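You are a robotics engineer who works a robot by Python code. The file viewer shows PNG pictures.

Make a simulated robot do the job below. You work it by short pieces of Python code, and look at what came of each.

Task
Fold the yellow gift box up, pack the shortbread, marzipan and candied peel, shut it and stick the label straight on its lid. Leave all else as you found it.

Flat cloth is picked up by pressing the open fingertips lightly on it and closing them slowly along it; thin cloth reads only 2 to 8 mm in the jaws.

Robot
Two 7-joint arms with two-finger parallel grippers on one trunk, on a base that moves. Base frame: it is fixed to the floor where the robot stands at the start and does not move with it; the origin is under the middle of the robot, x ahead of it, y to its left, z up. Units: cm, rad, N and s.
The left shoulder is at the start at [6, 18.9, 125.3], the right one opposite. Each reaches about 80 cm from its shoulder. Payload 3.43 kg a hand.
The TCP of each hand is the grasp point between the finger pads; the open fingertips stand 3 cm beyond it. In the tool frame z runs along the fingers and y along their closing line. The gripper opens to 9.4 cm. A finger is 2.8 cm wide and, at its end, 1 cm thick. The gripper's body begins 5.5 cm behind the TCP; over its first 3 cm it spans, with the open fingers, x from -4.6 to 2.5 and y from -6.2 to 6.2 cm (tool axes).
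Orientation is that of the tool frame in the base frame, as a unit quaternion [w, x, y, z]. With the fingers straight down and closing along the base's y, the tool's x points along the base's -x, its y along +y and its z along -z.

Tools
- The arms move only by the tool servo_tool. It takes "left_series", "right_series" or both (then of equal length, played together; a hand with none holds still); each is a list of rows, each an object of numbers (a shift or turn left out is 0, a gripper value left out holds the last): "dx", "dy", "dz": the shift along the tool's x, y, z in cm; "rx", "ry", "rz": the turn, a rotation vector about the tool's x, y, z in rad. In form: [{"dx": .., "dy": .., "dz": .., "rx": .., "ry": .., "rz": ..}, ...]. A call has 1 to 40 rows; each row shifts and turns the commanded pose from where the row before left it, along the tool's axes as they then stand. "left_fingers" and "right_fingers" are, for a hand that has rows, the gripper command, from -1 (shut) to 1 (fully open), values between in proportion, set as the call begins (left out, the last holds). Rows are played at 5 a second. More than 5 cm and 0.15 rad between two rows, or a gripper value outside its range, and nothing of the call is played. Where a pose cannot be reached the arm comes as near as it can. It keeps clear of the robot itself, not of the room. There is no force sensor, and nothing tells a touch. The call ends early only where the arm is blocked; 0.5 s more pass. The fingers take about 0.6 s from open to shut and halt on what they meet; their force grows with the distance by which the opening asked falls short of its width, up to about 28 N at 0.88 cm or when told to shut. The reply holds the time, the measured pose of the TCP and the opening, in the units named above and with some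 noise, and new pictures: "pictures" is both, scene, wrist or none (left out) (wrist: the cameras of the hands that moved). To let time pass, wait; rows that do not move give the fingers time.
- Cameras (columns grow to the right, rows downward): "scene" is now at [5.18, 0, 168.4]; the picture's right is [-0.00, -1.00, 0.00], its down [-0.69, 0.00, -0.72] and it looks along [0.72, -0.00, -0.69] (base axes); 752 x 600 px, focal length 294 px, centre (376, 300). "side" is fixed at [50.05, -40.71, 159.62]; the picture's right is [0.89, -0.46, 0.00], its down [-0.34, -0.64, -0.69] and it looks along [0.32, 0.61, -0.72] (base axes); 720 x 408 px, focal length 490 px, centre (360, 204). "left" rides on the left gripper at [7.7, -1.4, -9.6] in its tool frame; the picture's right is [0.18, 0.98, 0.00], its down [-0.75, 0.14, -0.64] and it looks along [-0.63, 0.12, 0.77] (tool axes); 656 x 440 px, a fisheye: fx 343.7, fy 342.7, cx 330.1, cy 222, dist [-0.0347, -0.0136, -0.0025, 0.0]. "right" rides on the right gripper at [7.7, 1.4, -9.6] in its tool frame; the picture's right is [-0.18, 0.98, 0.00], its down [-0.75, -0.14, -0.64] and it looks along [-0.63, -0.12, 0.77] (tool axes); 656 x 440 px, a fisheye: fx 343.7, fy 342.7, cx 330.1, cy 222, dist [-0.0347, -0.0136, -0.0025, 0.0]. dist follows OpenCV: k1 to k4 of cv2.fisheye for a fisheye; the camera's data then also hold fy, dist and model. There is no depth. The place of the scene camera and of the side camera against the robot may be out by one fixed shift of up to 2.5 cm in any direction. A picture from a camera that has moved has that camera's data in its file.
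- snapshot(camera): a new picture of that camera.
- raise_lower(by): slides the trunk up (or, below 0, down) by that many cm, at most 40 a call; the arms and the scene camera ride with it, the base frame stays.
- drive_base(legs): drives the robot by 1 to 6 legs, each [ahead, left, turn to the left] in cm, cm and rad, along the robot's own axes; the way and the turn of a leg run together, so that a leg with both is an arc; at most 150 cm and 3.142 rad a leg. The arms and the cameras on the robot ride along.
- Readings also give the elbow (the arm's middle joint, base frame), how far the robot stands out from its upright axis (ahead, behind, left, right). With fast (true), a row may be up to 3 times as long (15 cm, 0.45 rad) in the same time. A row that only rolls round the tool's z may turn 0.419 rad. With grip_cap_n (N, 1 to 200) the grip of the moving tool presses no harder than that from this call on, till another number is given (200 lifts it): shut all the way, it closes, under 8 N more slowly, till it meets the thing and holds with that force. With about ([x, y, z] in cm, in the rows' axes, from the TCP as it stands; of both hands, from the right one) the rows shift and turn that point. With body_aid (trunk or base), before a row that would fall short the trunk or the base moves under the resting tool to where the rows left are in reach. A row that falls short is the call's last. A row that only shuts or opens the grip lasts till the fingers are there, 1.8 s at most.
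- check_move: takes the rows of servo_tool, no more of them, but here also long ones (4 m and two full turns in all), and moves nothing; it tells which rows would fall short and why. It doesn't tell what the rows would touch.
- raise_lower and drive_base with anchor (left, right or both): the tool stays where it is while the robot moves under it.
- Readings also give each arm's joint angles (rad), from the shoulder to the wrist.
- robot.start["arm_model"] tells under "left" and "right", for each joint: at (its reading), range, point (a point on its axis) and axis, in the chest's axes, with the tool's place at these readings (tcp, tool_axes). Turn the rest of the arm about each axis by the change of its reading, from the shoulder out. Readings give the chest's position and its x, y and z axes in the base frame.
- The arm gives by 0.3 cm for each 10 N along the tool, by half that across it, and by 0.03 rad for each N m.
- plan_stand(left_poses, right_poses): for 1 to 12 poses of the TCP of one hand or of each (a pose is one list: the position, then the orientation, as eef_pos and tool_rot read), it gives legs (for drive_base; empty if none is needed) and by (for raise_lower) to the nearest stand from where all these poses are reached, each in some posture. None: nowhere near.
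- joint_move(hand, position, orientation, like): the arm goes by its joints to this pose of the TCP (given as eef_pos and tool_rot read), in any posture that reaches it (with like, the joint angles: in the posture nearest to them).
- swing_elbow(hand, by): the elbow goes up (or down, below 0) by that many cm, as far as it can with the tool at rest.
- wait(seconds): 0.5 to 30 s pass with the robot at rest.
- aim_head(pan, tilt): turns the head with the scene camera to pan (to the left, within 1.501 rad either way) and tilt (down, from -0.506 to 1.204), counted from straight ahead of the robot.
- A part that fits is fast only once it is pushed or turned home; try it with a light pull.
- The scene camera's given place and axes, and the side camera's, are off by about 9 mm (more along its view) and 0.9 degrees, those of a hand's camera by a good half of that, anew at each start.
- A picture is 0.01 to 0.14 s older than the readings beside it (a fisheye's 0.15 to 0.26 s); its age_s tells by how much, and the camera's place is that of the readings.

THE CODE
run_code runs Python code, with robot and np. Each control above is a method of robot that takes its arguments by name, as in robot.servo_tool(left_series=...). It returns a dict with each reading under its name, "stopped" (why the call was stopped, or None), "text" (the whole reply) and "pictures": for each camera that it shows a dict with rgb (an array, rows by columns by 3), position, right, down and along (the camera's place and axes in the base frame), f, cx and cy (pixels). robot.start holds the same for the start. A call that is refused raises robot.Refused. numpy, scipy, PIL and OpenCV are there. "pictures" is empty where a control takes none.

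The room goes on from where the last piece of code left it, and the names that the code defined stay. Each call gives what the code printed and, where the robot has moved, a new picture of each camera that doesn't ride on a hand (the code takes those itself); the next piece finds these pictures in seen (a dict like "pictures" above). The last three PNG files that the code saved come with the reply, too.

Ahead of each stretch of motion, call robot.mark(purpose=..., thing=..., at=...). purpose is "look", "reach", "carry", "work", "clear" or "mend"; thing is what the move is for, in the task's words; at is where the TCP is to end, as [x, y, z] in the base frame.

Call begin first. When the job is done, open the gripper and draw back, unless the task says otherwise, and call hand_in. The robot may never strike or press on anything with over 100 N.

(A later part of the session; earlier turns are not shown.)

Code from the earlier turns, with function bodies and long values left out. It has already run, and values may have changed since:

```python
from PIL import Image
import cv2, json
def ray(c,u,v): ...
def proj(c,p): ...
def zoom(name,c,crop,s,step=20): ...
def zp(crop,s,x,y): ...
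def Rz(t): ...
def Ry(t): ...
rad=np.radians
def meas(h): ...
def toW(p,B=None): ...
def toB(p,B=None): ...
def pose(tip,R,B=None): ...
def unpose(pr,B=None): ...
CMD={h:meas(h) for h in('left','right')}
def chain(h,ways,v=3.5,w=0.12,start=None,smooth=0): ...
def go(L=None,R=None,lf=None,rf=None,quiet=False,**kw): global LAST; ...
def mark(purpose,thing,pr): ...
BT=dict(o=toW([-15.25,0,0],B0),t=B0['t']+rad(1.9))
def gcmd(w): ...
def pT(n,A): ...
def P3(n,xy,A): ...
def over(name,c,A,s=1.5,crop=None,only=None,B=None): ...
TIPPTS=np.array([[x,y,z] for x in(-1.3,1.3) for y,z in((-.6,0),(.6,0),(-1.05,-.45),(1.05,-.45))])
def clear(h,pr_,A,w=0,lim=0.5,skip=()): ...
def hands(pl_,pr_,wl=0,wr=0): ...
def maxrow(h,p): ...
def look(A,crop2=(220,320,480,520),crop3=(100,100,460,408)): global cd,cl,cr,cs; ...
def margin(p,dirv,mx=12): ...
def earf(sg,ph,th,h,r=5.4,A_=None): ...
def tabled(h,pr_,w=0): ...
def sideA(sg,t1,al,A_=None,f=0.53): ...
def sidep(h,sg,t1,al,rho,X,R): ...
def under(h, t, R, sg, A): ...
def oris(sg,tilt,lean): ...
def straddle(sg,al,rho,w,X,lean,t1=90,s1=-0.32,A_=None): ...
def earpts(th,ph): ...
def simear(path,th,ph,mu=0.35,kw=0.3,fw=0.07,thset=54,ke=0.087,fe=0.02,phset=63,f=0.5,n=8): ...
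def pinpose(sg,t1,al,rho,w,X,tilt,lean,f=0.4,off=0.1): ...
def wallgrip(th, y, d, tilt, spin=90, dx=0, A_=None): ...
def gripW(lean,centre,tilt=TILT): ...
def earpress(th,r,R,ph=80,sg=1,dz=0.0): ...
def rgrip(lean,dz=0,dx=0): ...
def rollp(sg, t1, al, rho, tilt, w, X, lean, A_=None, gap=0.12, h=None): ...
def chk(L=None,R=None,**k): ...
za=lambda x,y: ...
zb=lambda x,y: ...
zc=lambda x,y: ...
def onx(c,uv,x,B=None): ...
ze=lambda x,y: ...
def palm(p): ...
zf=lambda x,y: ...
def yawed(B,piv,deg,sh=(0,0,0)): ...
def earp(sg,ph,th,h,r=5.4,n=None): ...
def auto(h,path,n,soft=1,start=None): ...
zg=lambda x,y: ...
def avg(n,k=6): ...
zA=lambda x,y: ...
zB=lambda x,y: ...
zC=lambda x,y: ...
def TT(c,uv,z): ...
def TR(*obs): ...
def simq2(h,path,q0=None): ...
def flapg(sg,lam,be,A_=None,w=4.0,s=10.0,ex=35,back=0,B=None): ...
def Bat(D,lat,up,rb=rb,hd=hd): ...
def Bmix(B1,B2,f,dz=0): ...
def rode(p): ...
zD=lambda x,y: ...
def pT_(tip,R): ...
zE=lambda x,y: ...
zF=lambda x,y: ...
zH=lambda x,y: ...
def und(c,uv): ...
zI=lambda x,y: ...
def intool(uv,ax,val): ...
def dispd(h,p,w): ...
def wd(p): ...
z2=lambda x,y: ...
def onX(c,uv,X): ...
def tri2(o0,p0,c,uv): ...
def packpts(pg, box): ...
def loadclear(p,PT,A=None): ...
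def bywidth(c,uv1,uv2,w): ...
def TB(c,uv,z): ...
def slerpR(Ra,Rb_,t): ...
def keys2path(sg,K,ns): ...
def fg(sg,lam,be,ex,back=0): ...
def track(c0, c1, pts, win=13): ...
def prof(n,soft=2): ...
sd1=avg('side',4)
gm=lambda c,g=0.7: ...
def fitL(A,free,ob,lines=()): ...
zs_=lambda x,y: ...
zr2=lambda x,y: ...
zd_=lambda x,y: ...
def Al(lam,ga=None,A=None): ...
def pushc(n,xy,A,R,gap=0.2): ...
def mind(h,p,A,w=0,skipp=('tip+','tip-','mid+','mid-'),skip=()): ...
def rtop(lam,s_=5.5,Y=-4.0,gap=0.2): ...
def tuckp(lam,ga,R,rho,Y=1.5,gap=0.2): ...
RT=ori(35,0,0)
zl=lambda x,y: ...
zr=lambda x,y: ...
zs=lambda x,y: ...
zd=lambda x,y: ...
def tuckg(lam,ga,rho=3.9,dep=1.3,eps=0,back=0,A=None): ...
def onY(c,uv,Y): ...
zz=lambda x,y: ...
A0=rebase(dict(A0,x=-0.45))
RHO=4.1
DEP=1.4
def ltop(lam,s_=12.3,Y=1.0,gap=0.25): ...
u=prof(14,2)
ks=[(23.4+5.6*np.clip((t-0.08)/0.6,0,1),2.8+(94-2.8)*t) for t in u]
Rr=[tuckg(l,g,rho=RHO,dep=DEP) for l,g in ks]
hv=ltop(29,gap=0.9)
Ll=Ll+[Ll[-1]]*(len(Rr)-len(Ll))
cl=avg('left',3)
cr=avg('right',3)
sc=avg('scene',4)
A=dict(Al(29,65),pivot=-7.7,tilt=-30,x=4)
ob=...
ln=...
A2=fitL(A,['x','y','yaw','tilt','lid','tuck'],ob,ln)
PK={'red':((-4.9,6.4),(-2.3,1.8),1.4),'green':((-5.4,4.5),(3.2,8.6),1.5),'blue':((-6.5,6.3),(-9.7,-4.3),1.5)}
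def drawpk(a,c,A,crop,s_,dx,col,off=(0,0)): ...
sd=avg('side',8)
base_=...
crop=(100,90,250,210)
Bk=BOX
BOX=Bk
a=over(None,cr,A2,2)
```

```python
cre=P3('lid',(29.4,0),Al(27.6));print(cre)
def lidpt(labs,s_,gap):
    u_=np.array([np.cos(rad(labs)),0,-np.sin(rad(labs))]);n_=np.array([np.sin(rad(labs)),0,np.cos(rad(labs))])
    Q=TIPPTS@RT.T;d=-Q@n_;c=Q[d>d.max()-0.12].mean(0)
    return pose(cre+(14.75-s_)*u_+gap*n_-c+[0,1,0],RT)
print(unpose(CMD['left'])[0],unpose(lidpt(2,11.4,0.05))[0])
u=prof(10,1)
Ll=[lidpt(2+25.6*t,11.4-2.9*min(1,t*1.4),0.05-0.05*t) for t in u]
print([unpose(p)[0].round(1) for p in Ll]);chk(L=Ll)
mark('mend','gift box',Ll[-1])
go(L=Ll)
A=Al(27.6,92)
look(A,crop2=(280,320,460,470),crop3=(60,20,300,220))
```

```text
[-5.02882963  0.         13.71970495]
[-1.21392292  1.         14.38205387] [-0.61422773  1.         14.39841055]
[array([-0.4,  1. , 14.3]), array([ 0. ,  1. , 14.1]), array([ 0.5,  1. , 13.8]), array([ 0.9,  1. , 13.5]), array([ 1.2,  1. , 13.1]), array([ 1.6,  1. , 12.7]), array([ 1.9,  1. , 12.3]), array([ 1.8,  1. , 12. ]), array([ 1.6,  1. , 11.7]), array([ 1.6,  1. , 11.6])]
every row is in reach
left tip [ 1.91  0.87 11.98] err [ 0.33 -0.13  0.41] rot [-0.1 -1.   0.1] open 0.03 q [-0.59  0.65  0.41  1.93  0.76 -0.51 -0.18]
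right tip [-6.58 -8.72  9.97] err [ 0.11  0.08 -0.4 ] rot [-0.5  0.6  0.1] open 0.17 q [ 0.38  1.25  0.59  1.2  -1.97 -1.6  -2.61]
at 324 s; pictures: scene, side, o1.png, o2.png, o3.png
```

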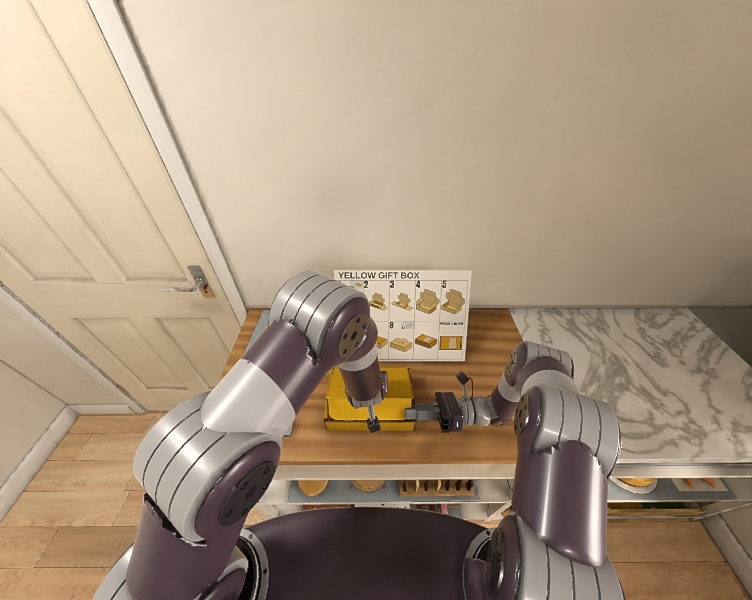

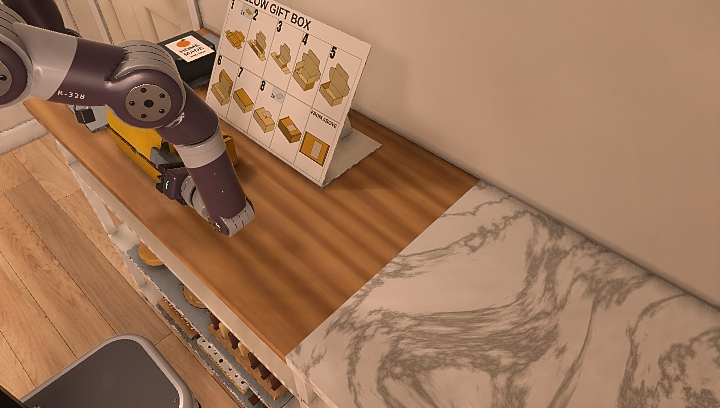

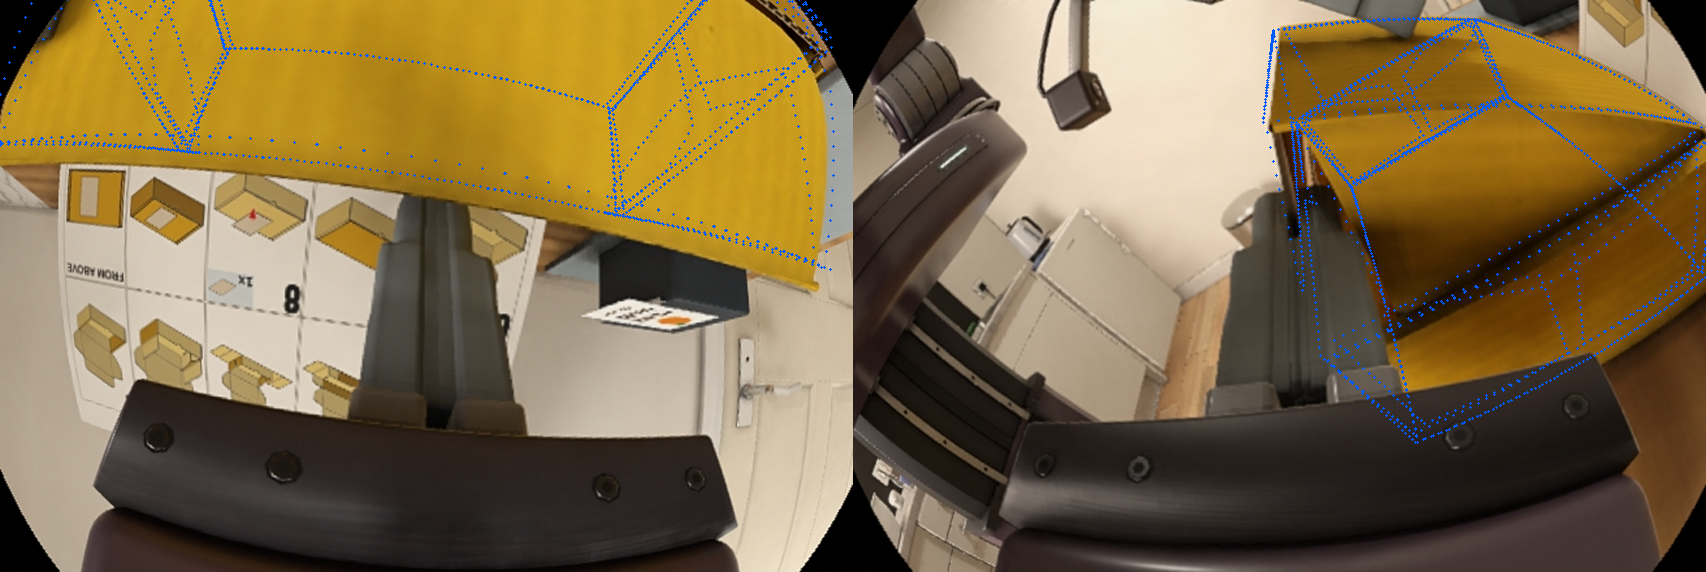

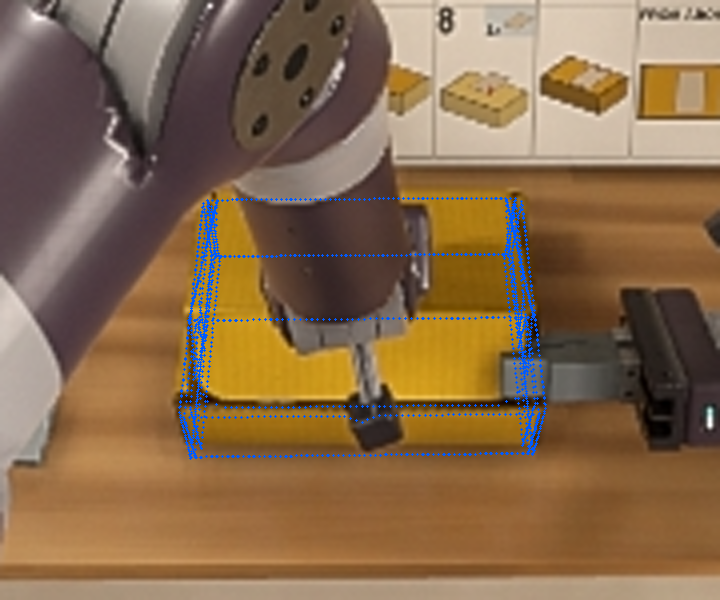

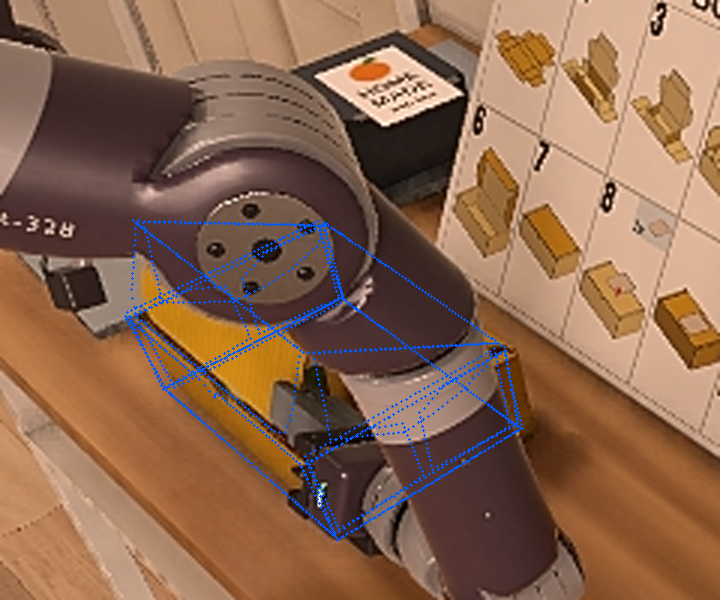

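```python
cl=avg('left',3);cr=avg('right',3);sd=avg('side',6);sc=avg('scene',6)
zoom('f1.png',gm(cr,0.55),(300,0,656,320),3.5)
zoom('f2.png',gm(sd,0.55),(95,90,245,210),8,10)
zoom('f3.png',gm(sc),(315,355,440,445),10,10)
```

```text
at 324 s; pictures: f1.png, f2.png, f3.png
```

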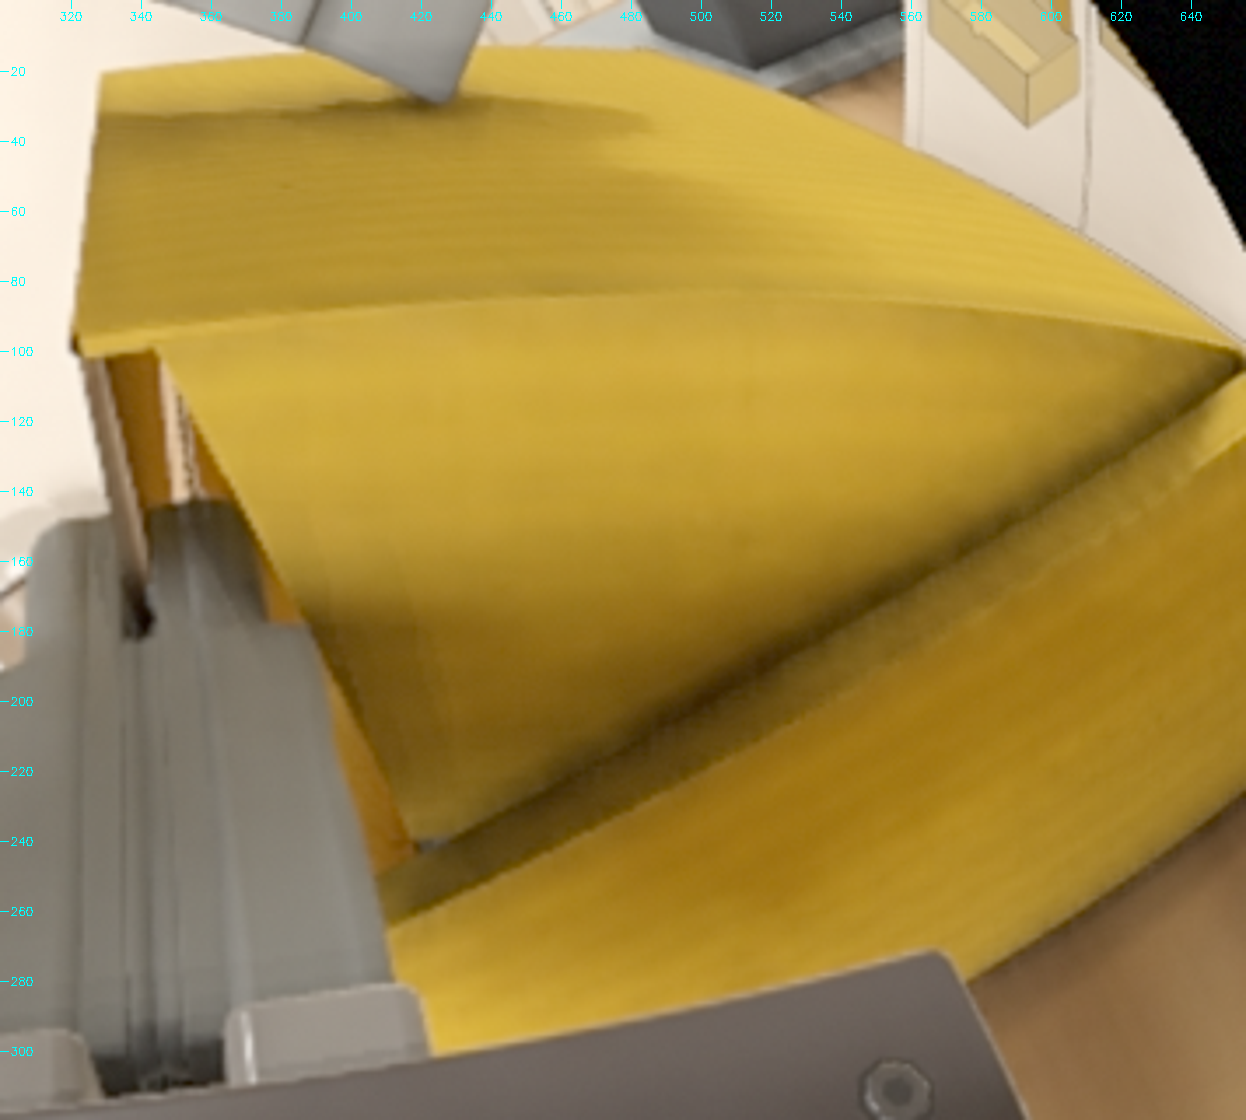

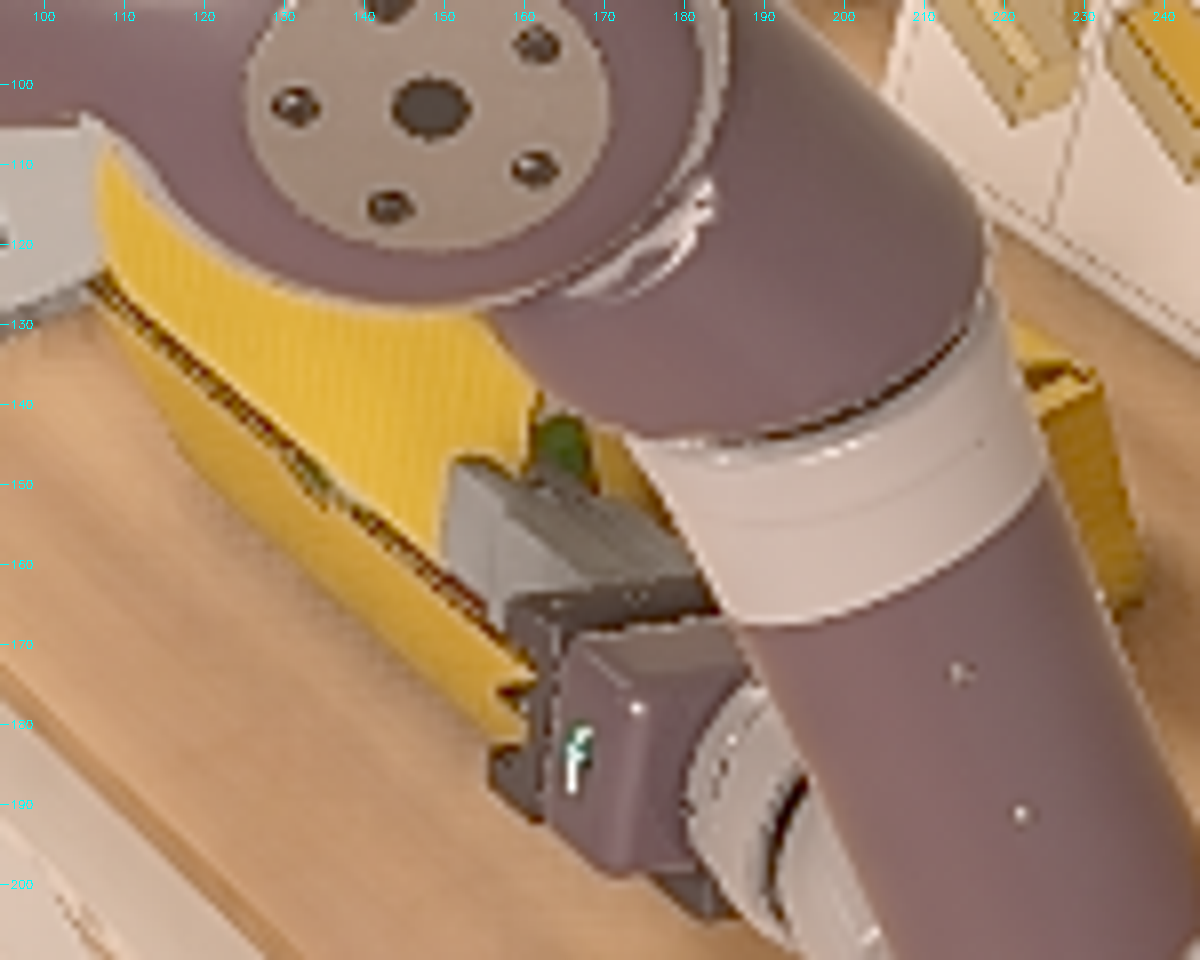

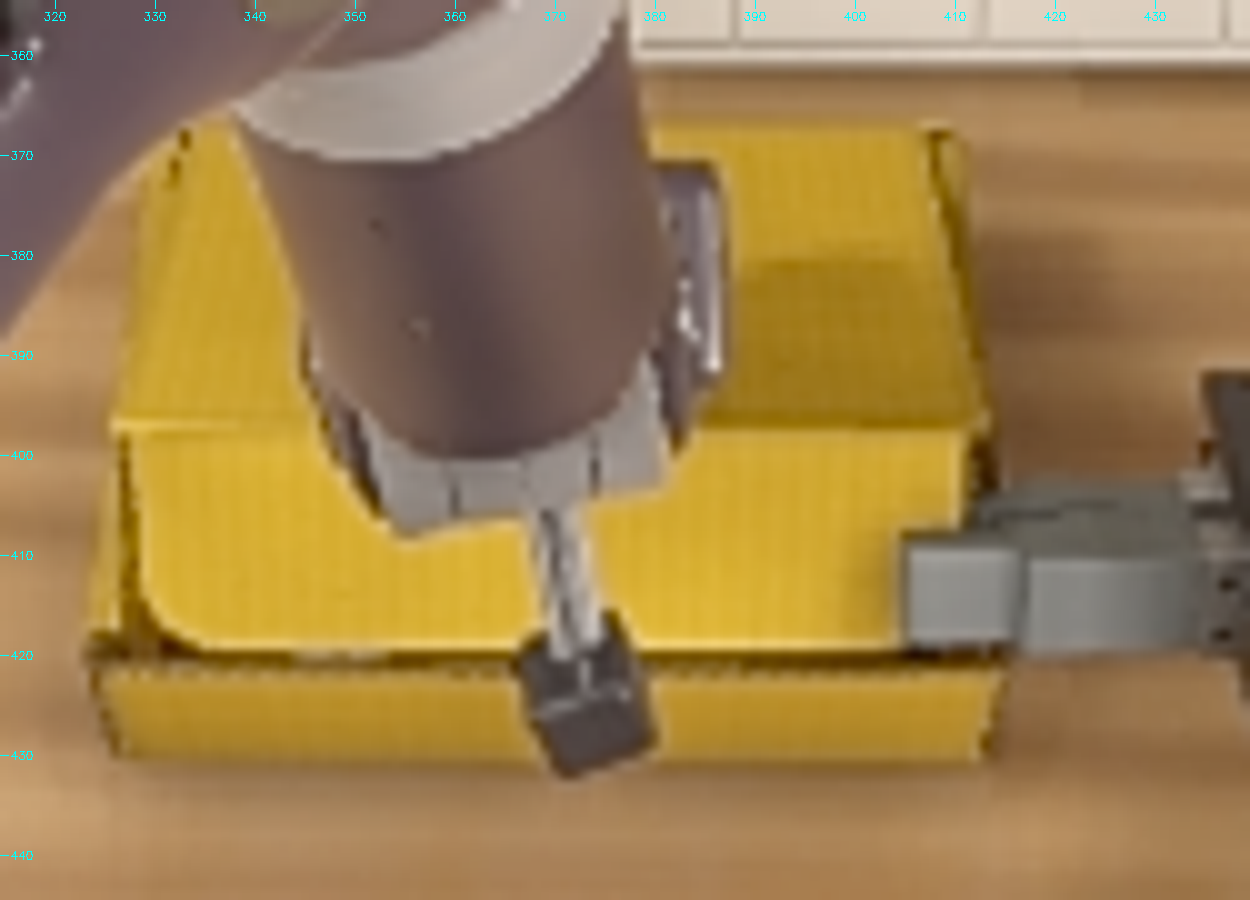

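```python
z1=lambda x,y:zp((300,0,656,320),3.5,x,y);z_2=lambda x,y:zp((95,90,245,210),8,x,y);z3=lambda x,y:zp((315,355,440,445),10,x,y)
m=meas('right');tR,RR_=unpose(m);print(tR,RR_.round(3))
def tool(p): return ((np.array(p)-tR)@RR_).round(2)
for nm,xy,Y in [('lid corner',(85,355),-10.8),('flap root',(157,345),-10.8),('flap corner',(413,838),-10.85),('flap mid',(270,570),-10.85),('hinge R',(1243,362),-10.8),('wall top in',(378,875),-11.05),('wall top out',(388,930),-11.9),('wall top in2',(900,590),-11.05),('wall top out2',(900,650),-11.9),('bottom',(968,982),-11.9),('bottom',(1245,795),-11.9),('hinge L',(655,47),10.8),('lid corner L',(102,73),10.8)]:
    p=onY(cr,z1(*xy),Y);print(nm,p,tool(p))
def TRb(*o):
    p,e=TR(*o);return toB(toW(p,BT)).round(2),e
def line2(ca,uva,cb,uvb,Y):
    # edge running along Y: intersect the two planes in XZ
    out=[]
    for c,uv in ((ca,uva),(cb,uvb)):
        o,d=ray(c,*uv);o=toB(o);d=d@Rz(BOX['t']);out.append((o[[0,2]],d[[0,2]]))
    t=np.linalg.solve(np.c_[out[0][1],-out[1][1]],out[1][0]-out[0][0]);return (out[0][0]+t[0]*out[0][1]).round(2)
for nm,y in [('hinge',125),('crease',425),('tip',648),('wall inner',660),('wall outer',674),('bottom',760)]:
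    print(nm,[TB(sc,z3(800,y),z) for z in {'hinge':[7.1],'crease':[13.9],'tip':[7.6,8,8.4],'wall inner':[6.9],'wall outer':[6.9],'bottom':[-0.3]}[nm]])
print('side',[TB(sd,z_2(400,527),z) for z in (7.6,8,8.4)],TB(sd,z_2(400,547),6.9),toB(sd['position']),toB(sc['position']))
```

```text
[-6.57846999 -8.71964675  9.96839245] [[ 0.431  0.902 -0.002]
 [ 0.008 -0.002  1.   ]
 [ 0.902 -0.431 -0.008]]
lid corner [ -4.91 -10.8   13.43] [ 3.83  0.02 -2.11]
flap root [ -4.36 -10.8   13.14] [ 3.8   0.64 -2.11]
flap corner [ -5.27 -10.85   6.71] [-2.39  2.59 -2.11]
flap mid [ -4.78 -10.85  10.68] [ 1.4   1.32 -2.14]
hinge R [  8.38 -10.8    6.39] [ 3.21 15.04 -2.08]
wall top in [ -5.81 -11.05   6.63] [-2.7   2.14 -2.31]
wall top out [ -5.85 -11.9    6.63] [-2.72  2.1  -3.16]
wall top in2 [  1.21 -11.05   6.61] [ 0.31  8.48 -2.32]
wall top out2 [  0.69 -11.9    6.68] [ 0.14  7.98 -3.17]
bottom [  0.97 -11.9   -0.72] [-6.41 11.43 -3.11]
bottom [  7.46 -11.9   -0.99] [-3.85 17.4  -3.12]
hinge L [ 8.86 10.8   6.73] [ 3.89 15.29 19.52]
lid corner L [-4.51 10.8  13.58] [ 4.3   0.27 19.49]
hinge [array([ 8.62, -7.24,  7.1 ])]
crease [array([-4.58, -6.06, 13.9 ])]
tip [array([-7.32, -6.24,  7.6 ]), array([-7.5, -6.2,  8. ]), array([-7.68, -6.17,  8.4 ])]
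wall inner [array([-7.31, -6.27,  6.9 ])]
wall outer [array([-7.68, -6.25,  6.9 ])]
bottom [array([-6.85, -6.7 , -0.3 ])]
side [array([-7.32, -5.2 ,  7.6 ]), array([-7.48, -5.71,  8.  ]), array([-7.64, -6.22,  8.4 ])] [-7.44 -4.98  6.9 ] [-32.89544765 -85.96860048  70.77954432] [-40.71304152  -0.1826149   81.05020166]
at 324 s; pictures: none, as the robot has not moved
```

```python
def rotab(p,xz,deg,keepR=False):
    t,R=unpose(p);c=np.array([xz[0],0,xz[1]]);M=Ry(-rad(deg));t2=c+M@(t-c)
    return pose(t2,R if keepR else M@R)
CRE=(-4.85,13.75);HNG=(8.55,6.9)
r0=CMD['right'];l0=CMD['left']
steps=[(2,0),(3.9,0.6),(3.9,1.8),(3.9,3.0),(3.9,3.7)]
Rr=[rotab(rotab(r0,CRE,a),HNG,b) for a,b in steps];Ll=[rotab(l0,HNG,b,True) for a,b in steps]
chk(L=Ll,R=Rr)
mark('work','front tuck of the lid',Rr[-1])
go(L=Ll,R=Rr)
cr=avg('right',3);sd=avg('side',6);sc=avg('scene',6)
zoom('f1.png',gm(cr,0.55),(300,0,656,320),3.5)
zoom('f2.png',gm(sd,0.55),(95,90,245,210),8,10)
zoom('f3.png',gm(sc),(315,355,440,445),10,10)
```

```text
every row is in reach
left tip [ 1.57  0.7  11.41] err [ 0.28 -0.3   0.3 ] rot [ 0.1 -0.9  0.1] open 0.03 q [-0.6   0.65  0.42  1.93  0.75 -0.52 -0.16]
right tip [-6.58 -8.76  9.06] err [ 0.06  0.04 -0.22] rot [-0.6  0.5 -0. ] open 0.17 q [ 0.38  1.28  0.6   1.15 -1.97 -1.6  -2.73]
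at 326 s; pictures: scene, side, f1.png, f2.png, f3.png
```

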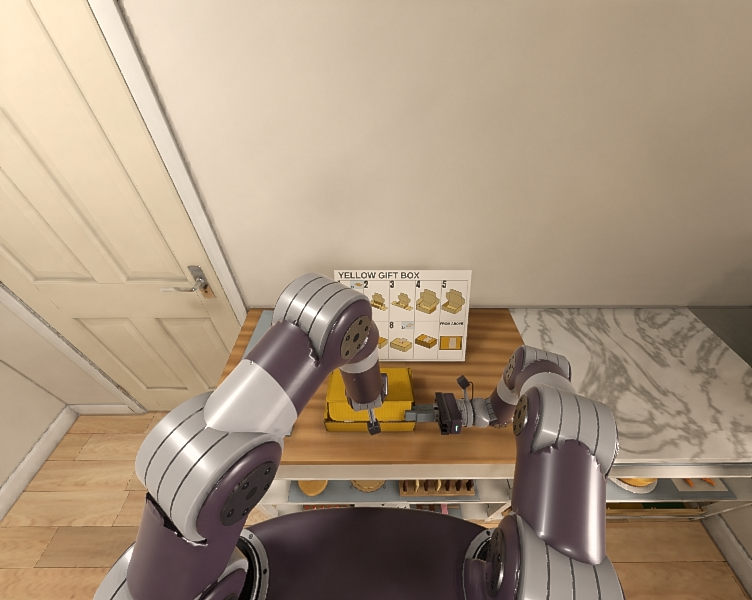

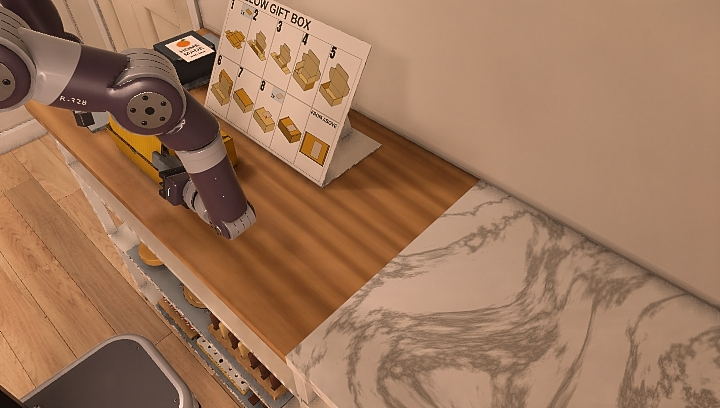

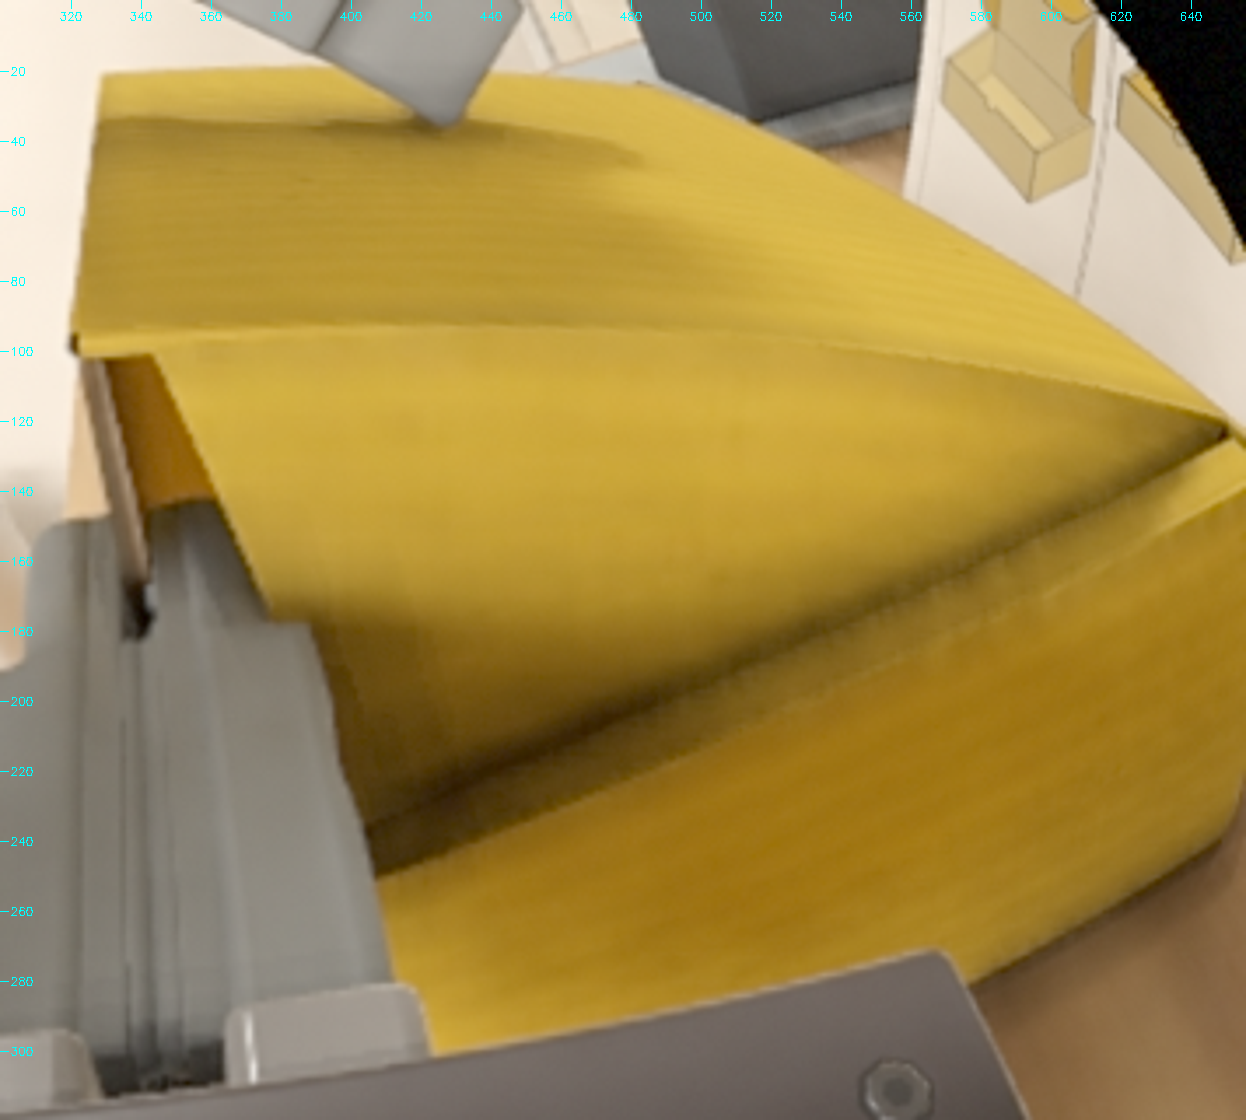

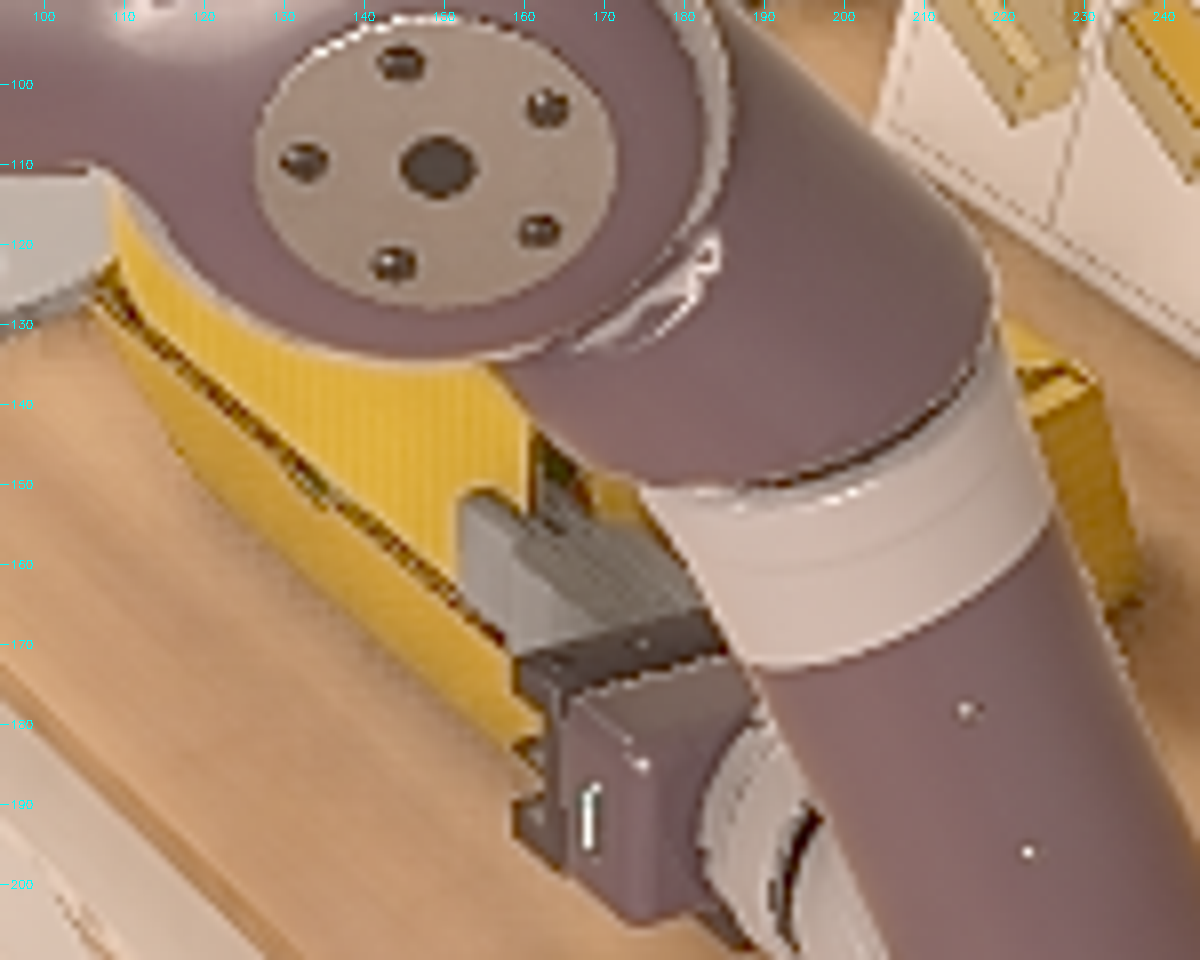

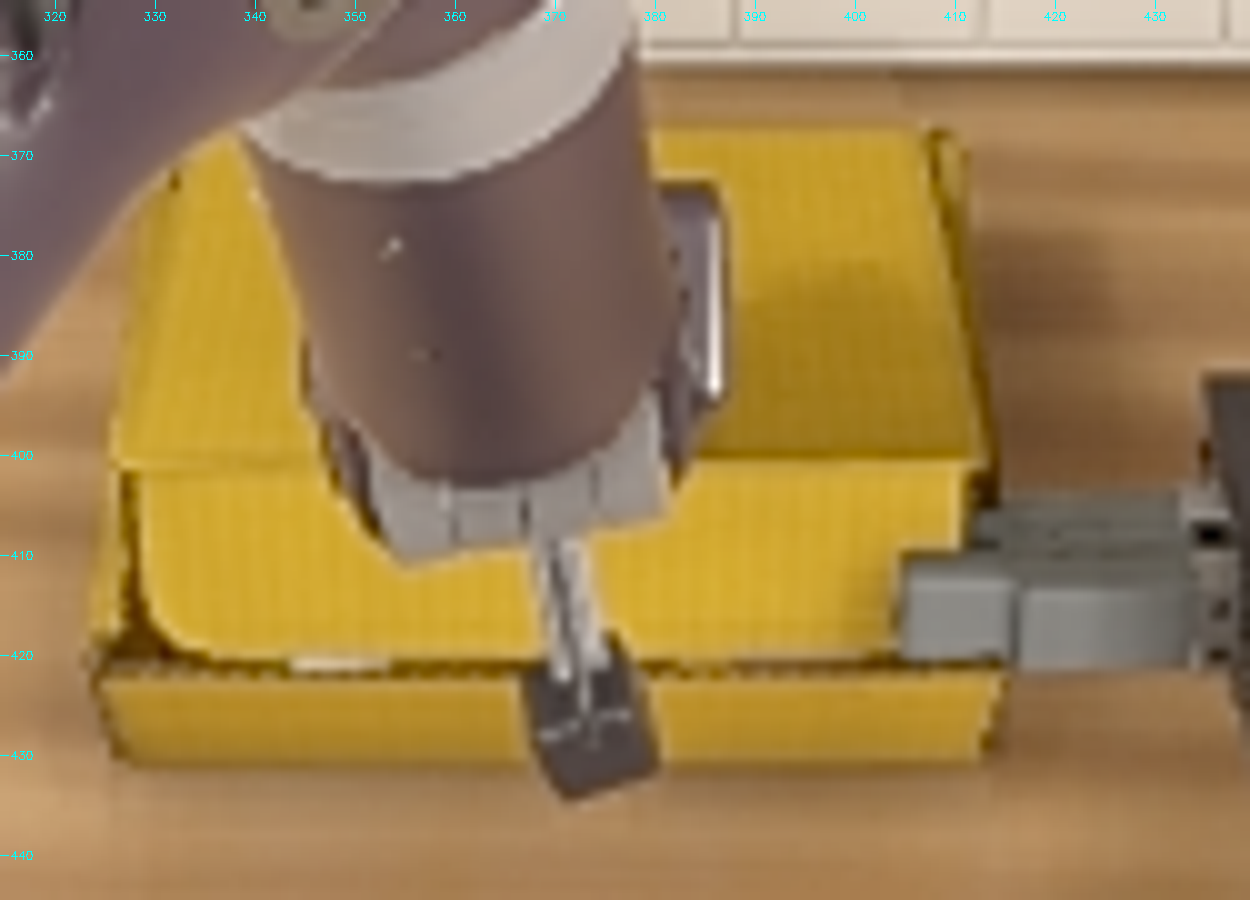

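```python
r1=CMD['right'];l1=CMD['left']
steps=[(0,0.8),(0,1.6),(-0.3,2.3)]
Rr=[rotab(rotab(r0,CRE,3.9+a),HNG,3.7+b) for a,b in steps];Ll=[rotab(l1,HNG,b,True) for a,b in steps]
go(L=Ll,R=Rr)
cr=avg('right',3);sd=avg('side',6);sc=avg('scene',6)
zoom('f1.png',gm(cr,0.55),(300,0,656,320),3.5)
zoom('f2.png',gm(sd,0.55),(95,90,245,210),8,10)
zoom('f3.png',gm(sc),(315,355,440,445),10,10)
```

```text
left tip [ 1.39  0.82 11.29] err [ 0.26 -0.18  0.47] rot [-0.1 -1.1  0.1] open 0.03 q [-0.6   0.66  0.43  1.92  0.74 -0.53 -0.15]
right tip [-6.67 -8.69  8.66] err [ 0.07  0.11 -0.01] rot [-0.4  0.3  0.2] open 0.17 q [ 0.38  1.3   0.6   1.13 -1.97 -1.61 -2.76]
at 327 s; pictures: scene, side, f1.png, f2.png, f3.png
```

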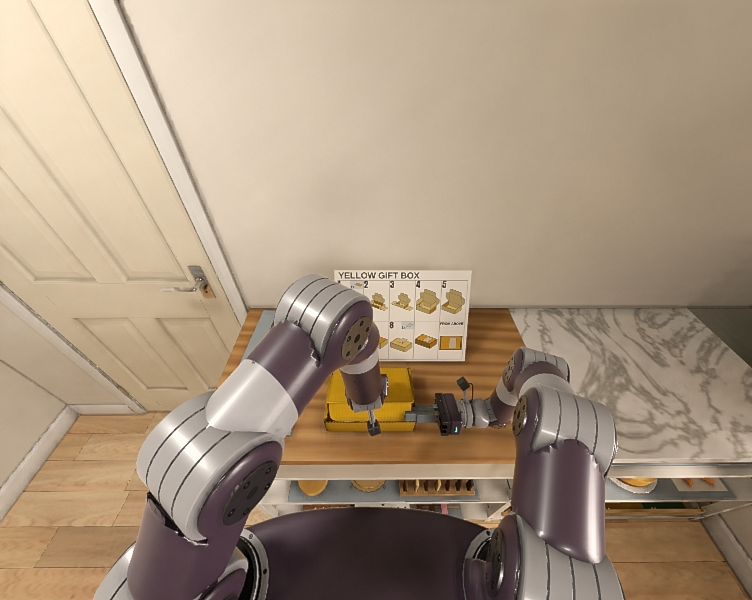

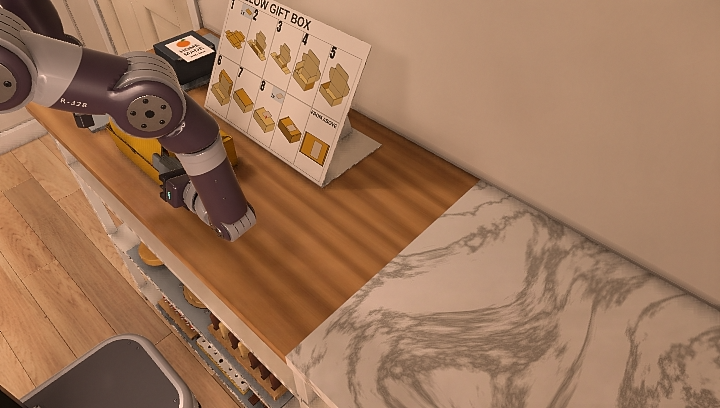

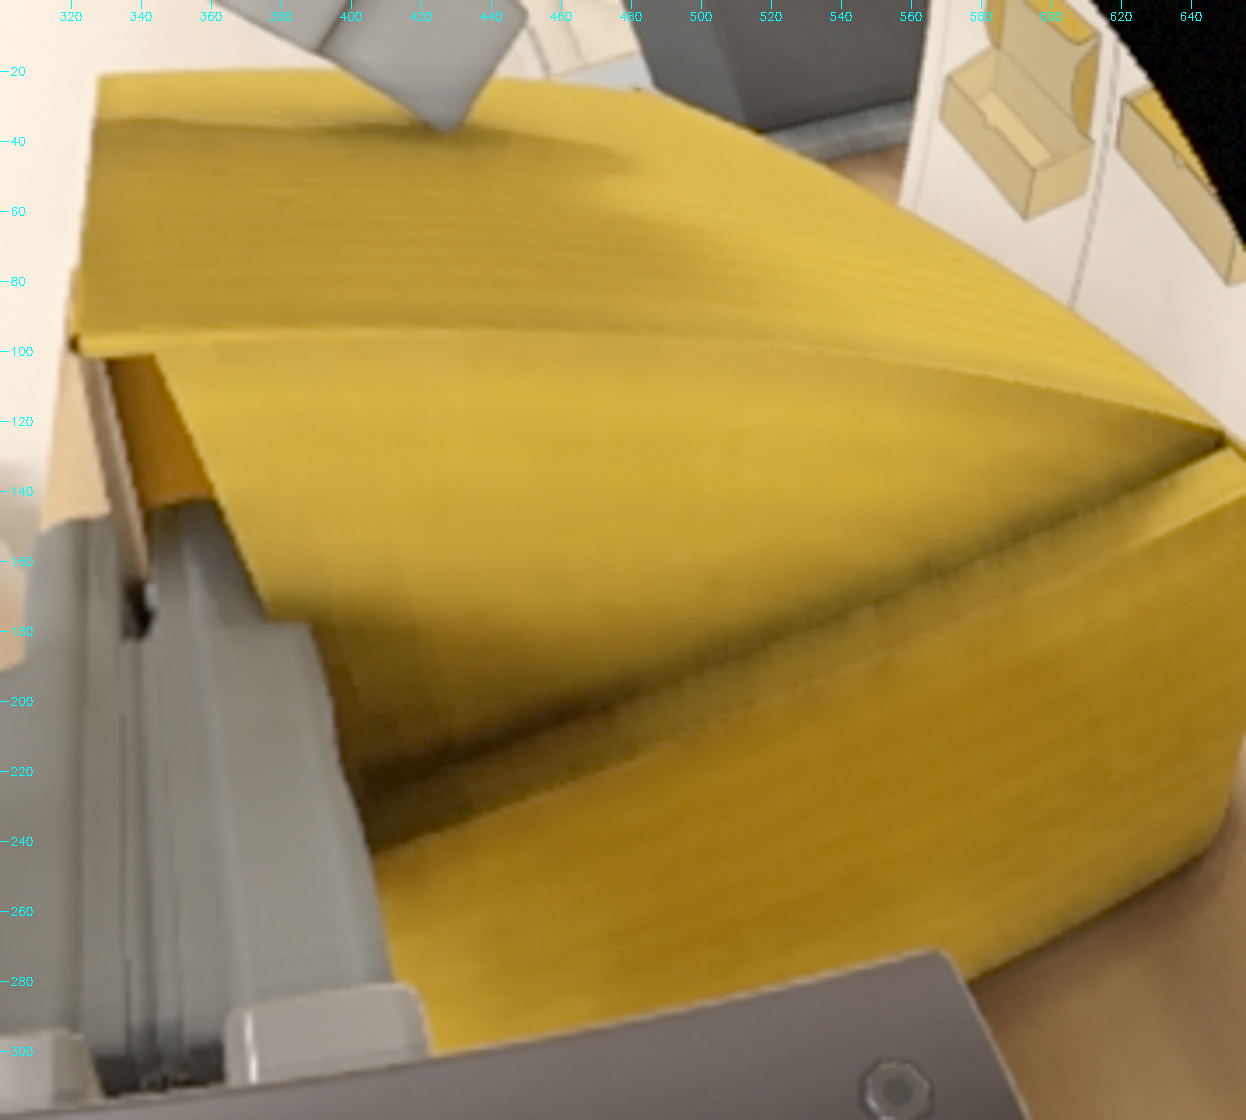

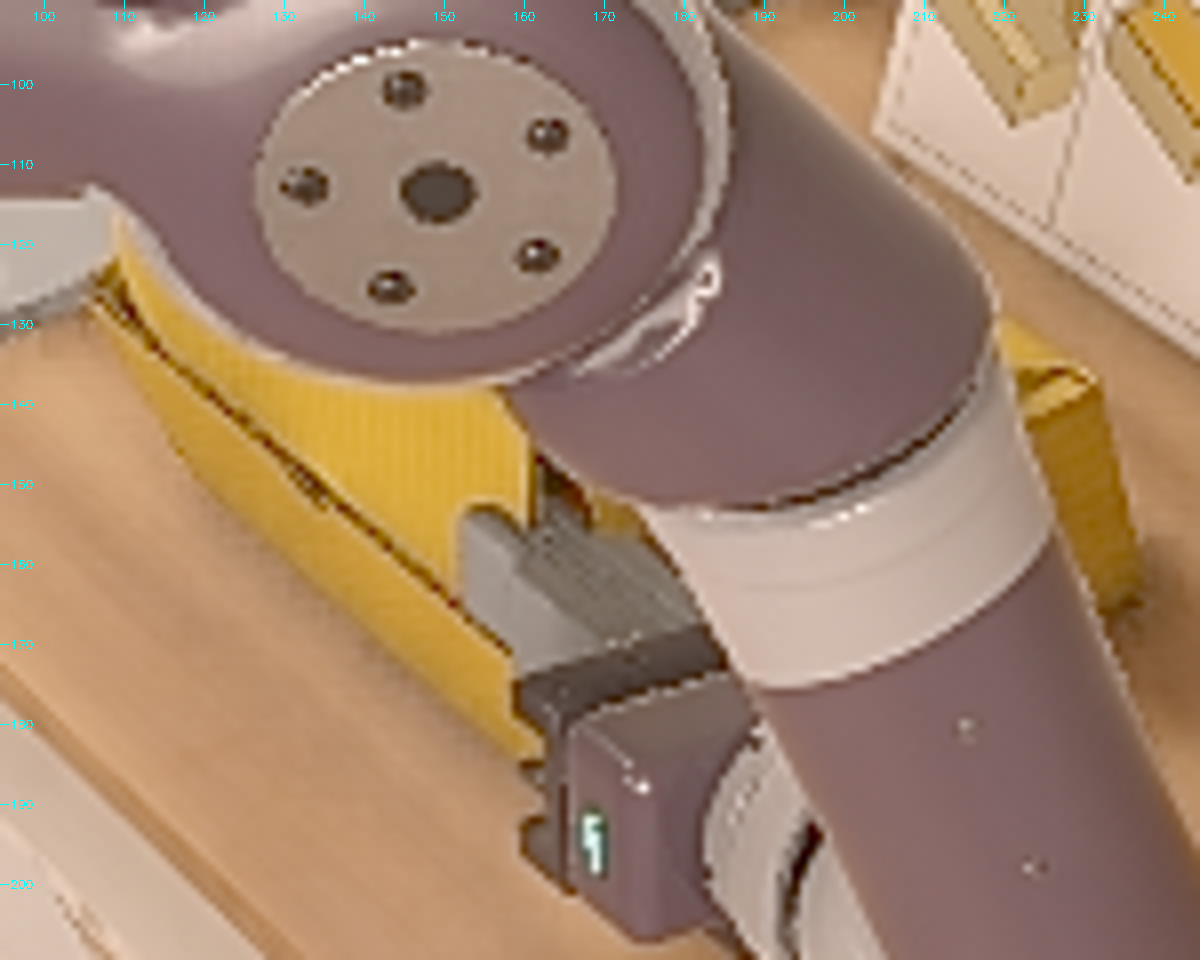

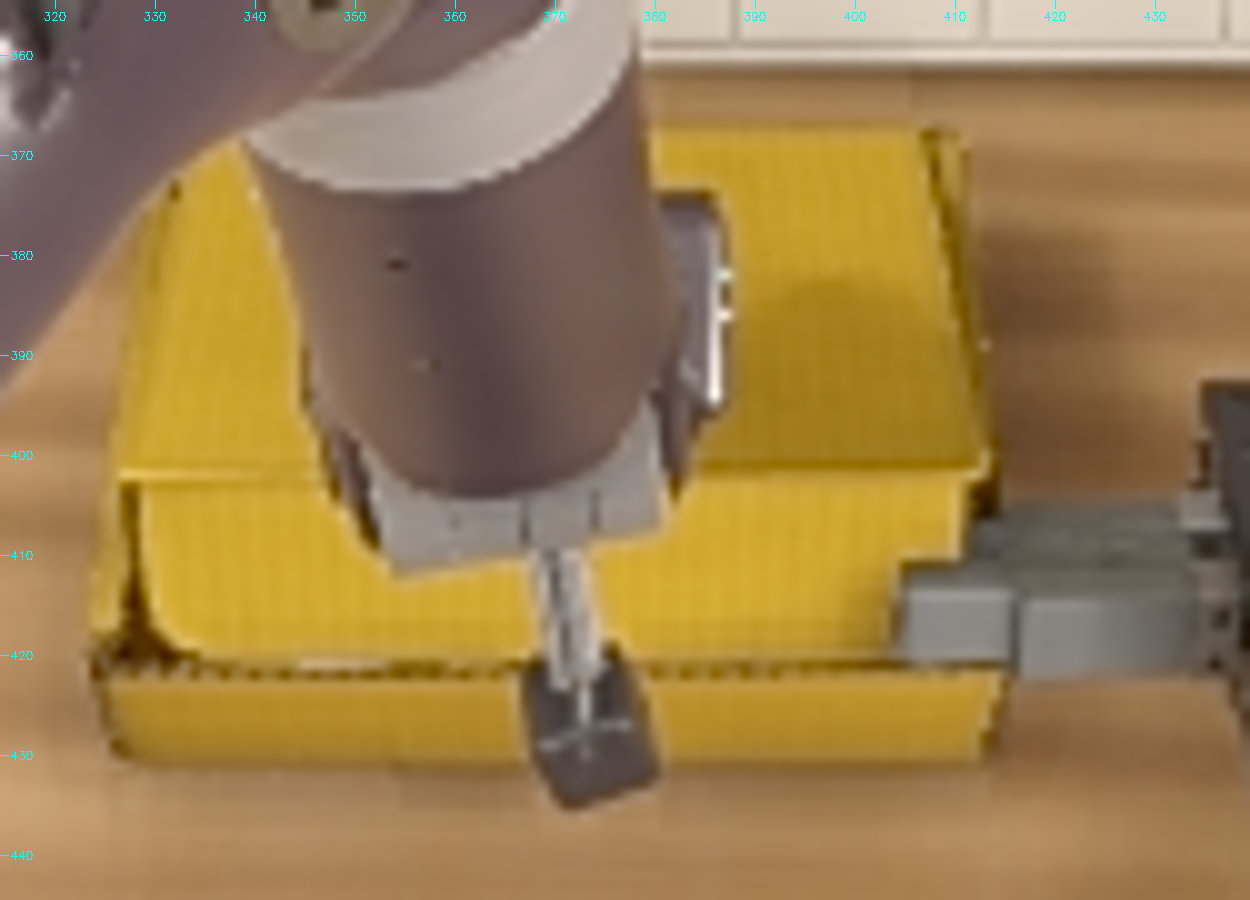

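```python
l2=CMD['left']
r2=rotab(rotab(r0,CRE,3.6),HNG,5.4)
Ll=[rotab(l2,HNG,b,True) for b in (0,1.0,2.2,3.4,4.2)]
mark('work','lid of the gift box',Ll[-1])
go(L=Ll,R=[r2]*5,grip_cap_n=7)
cr=avg('right',3);sd=avg('side',6);sc=avg('scene',6)
zoom('f1.png',gm(cr,0.55),(300,0,656,320),3.5)
zoom('f2.png',gm(sd,0.55),(95,90,245,210),8,10)
zoom('f3.png',gm(sc),(315,355,440,445),10,10)
```

```text
left tip [ 1.44  0.71 11.13] err [ 0.58 -0.29  0.87] rot [-0.3 -1.7  0. ] open 0.03 q [-0.6   0.66  0.44  1.92  0.73 -0.55 -0.13]
right tip [-6.73 -8.58  8.56] err [-0.    0.22 -0.27] rot [-0.6 -0.3  0.1] open 0.3 q [ 0.38  1.3   0.6   1.13 -1.97 -1.6  -2.77]
at 328 s; pictures: scene, side, f1.png, f2.png, f3.png
```

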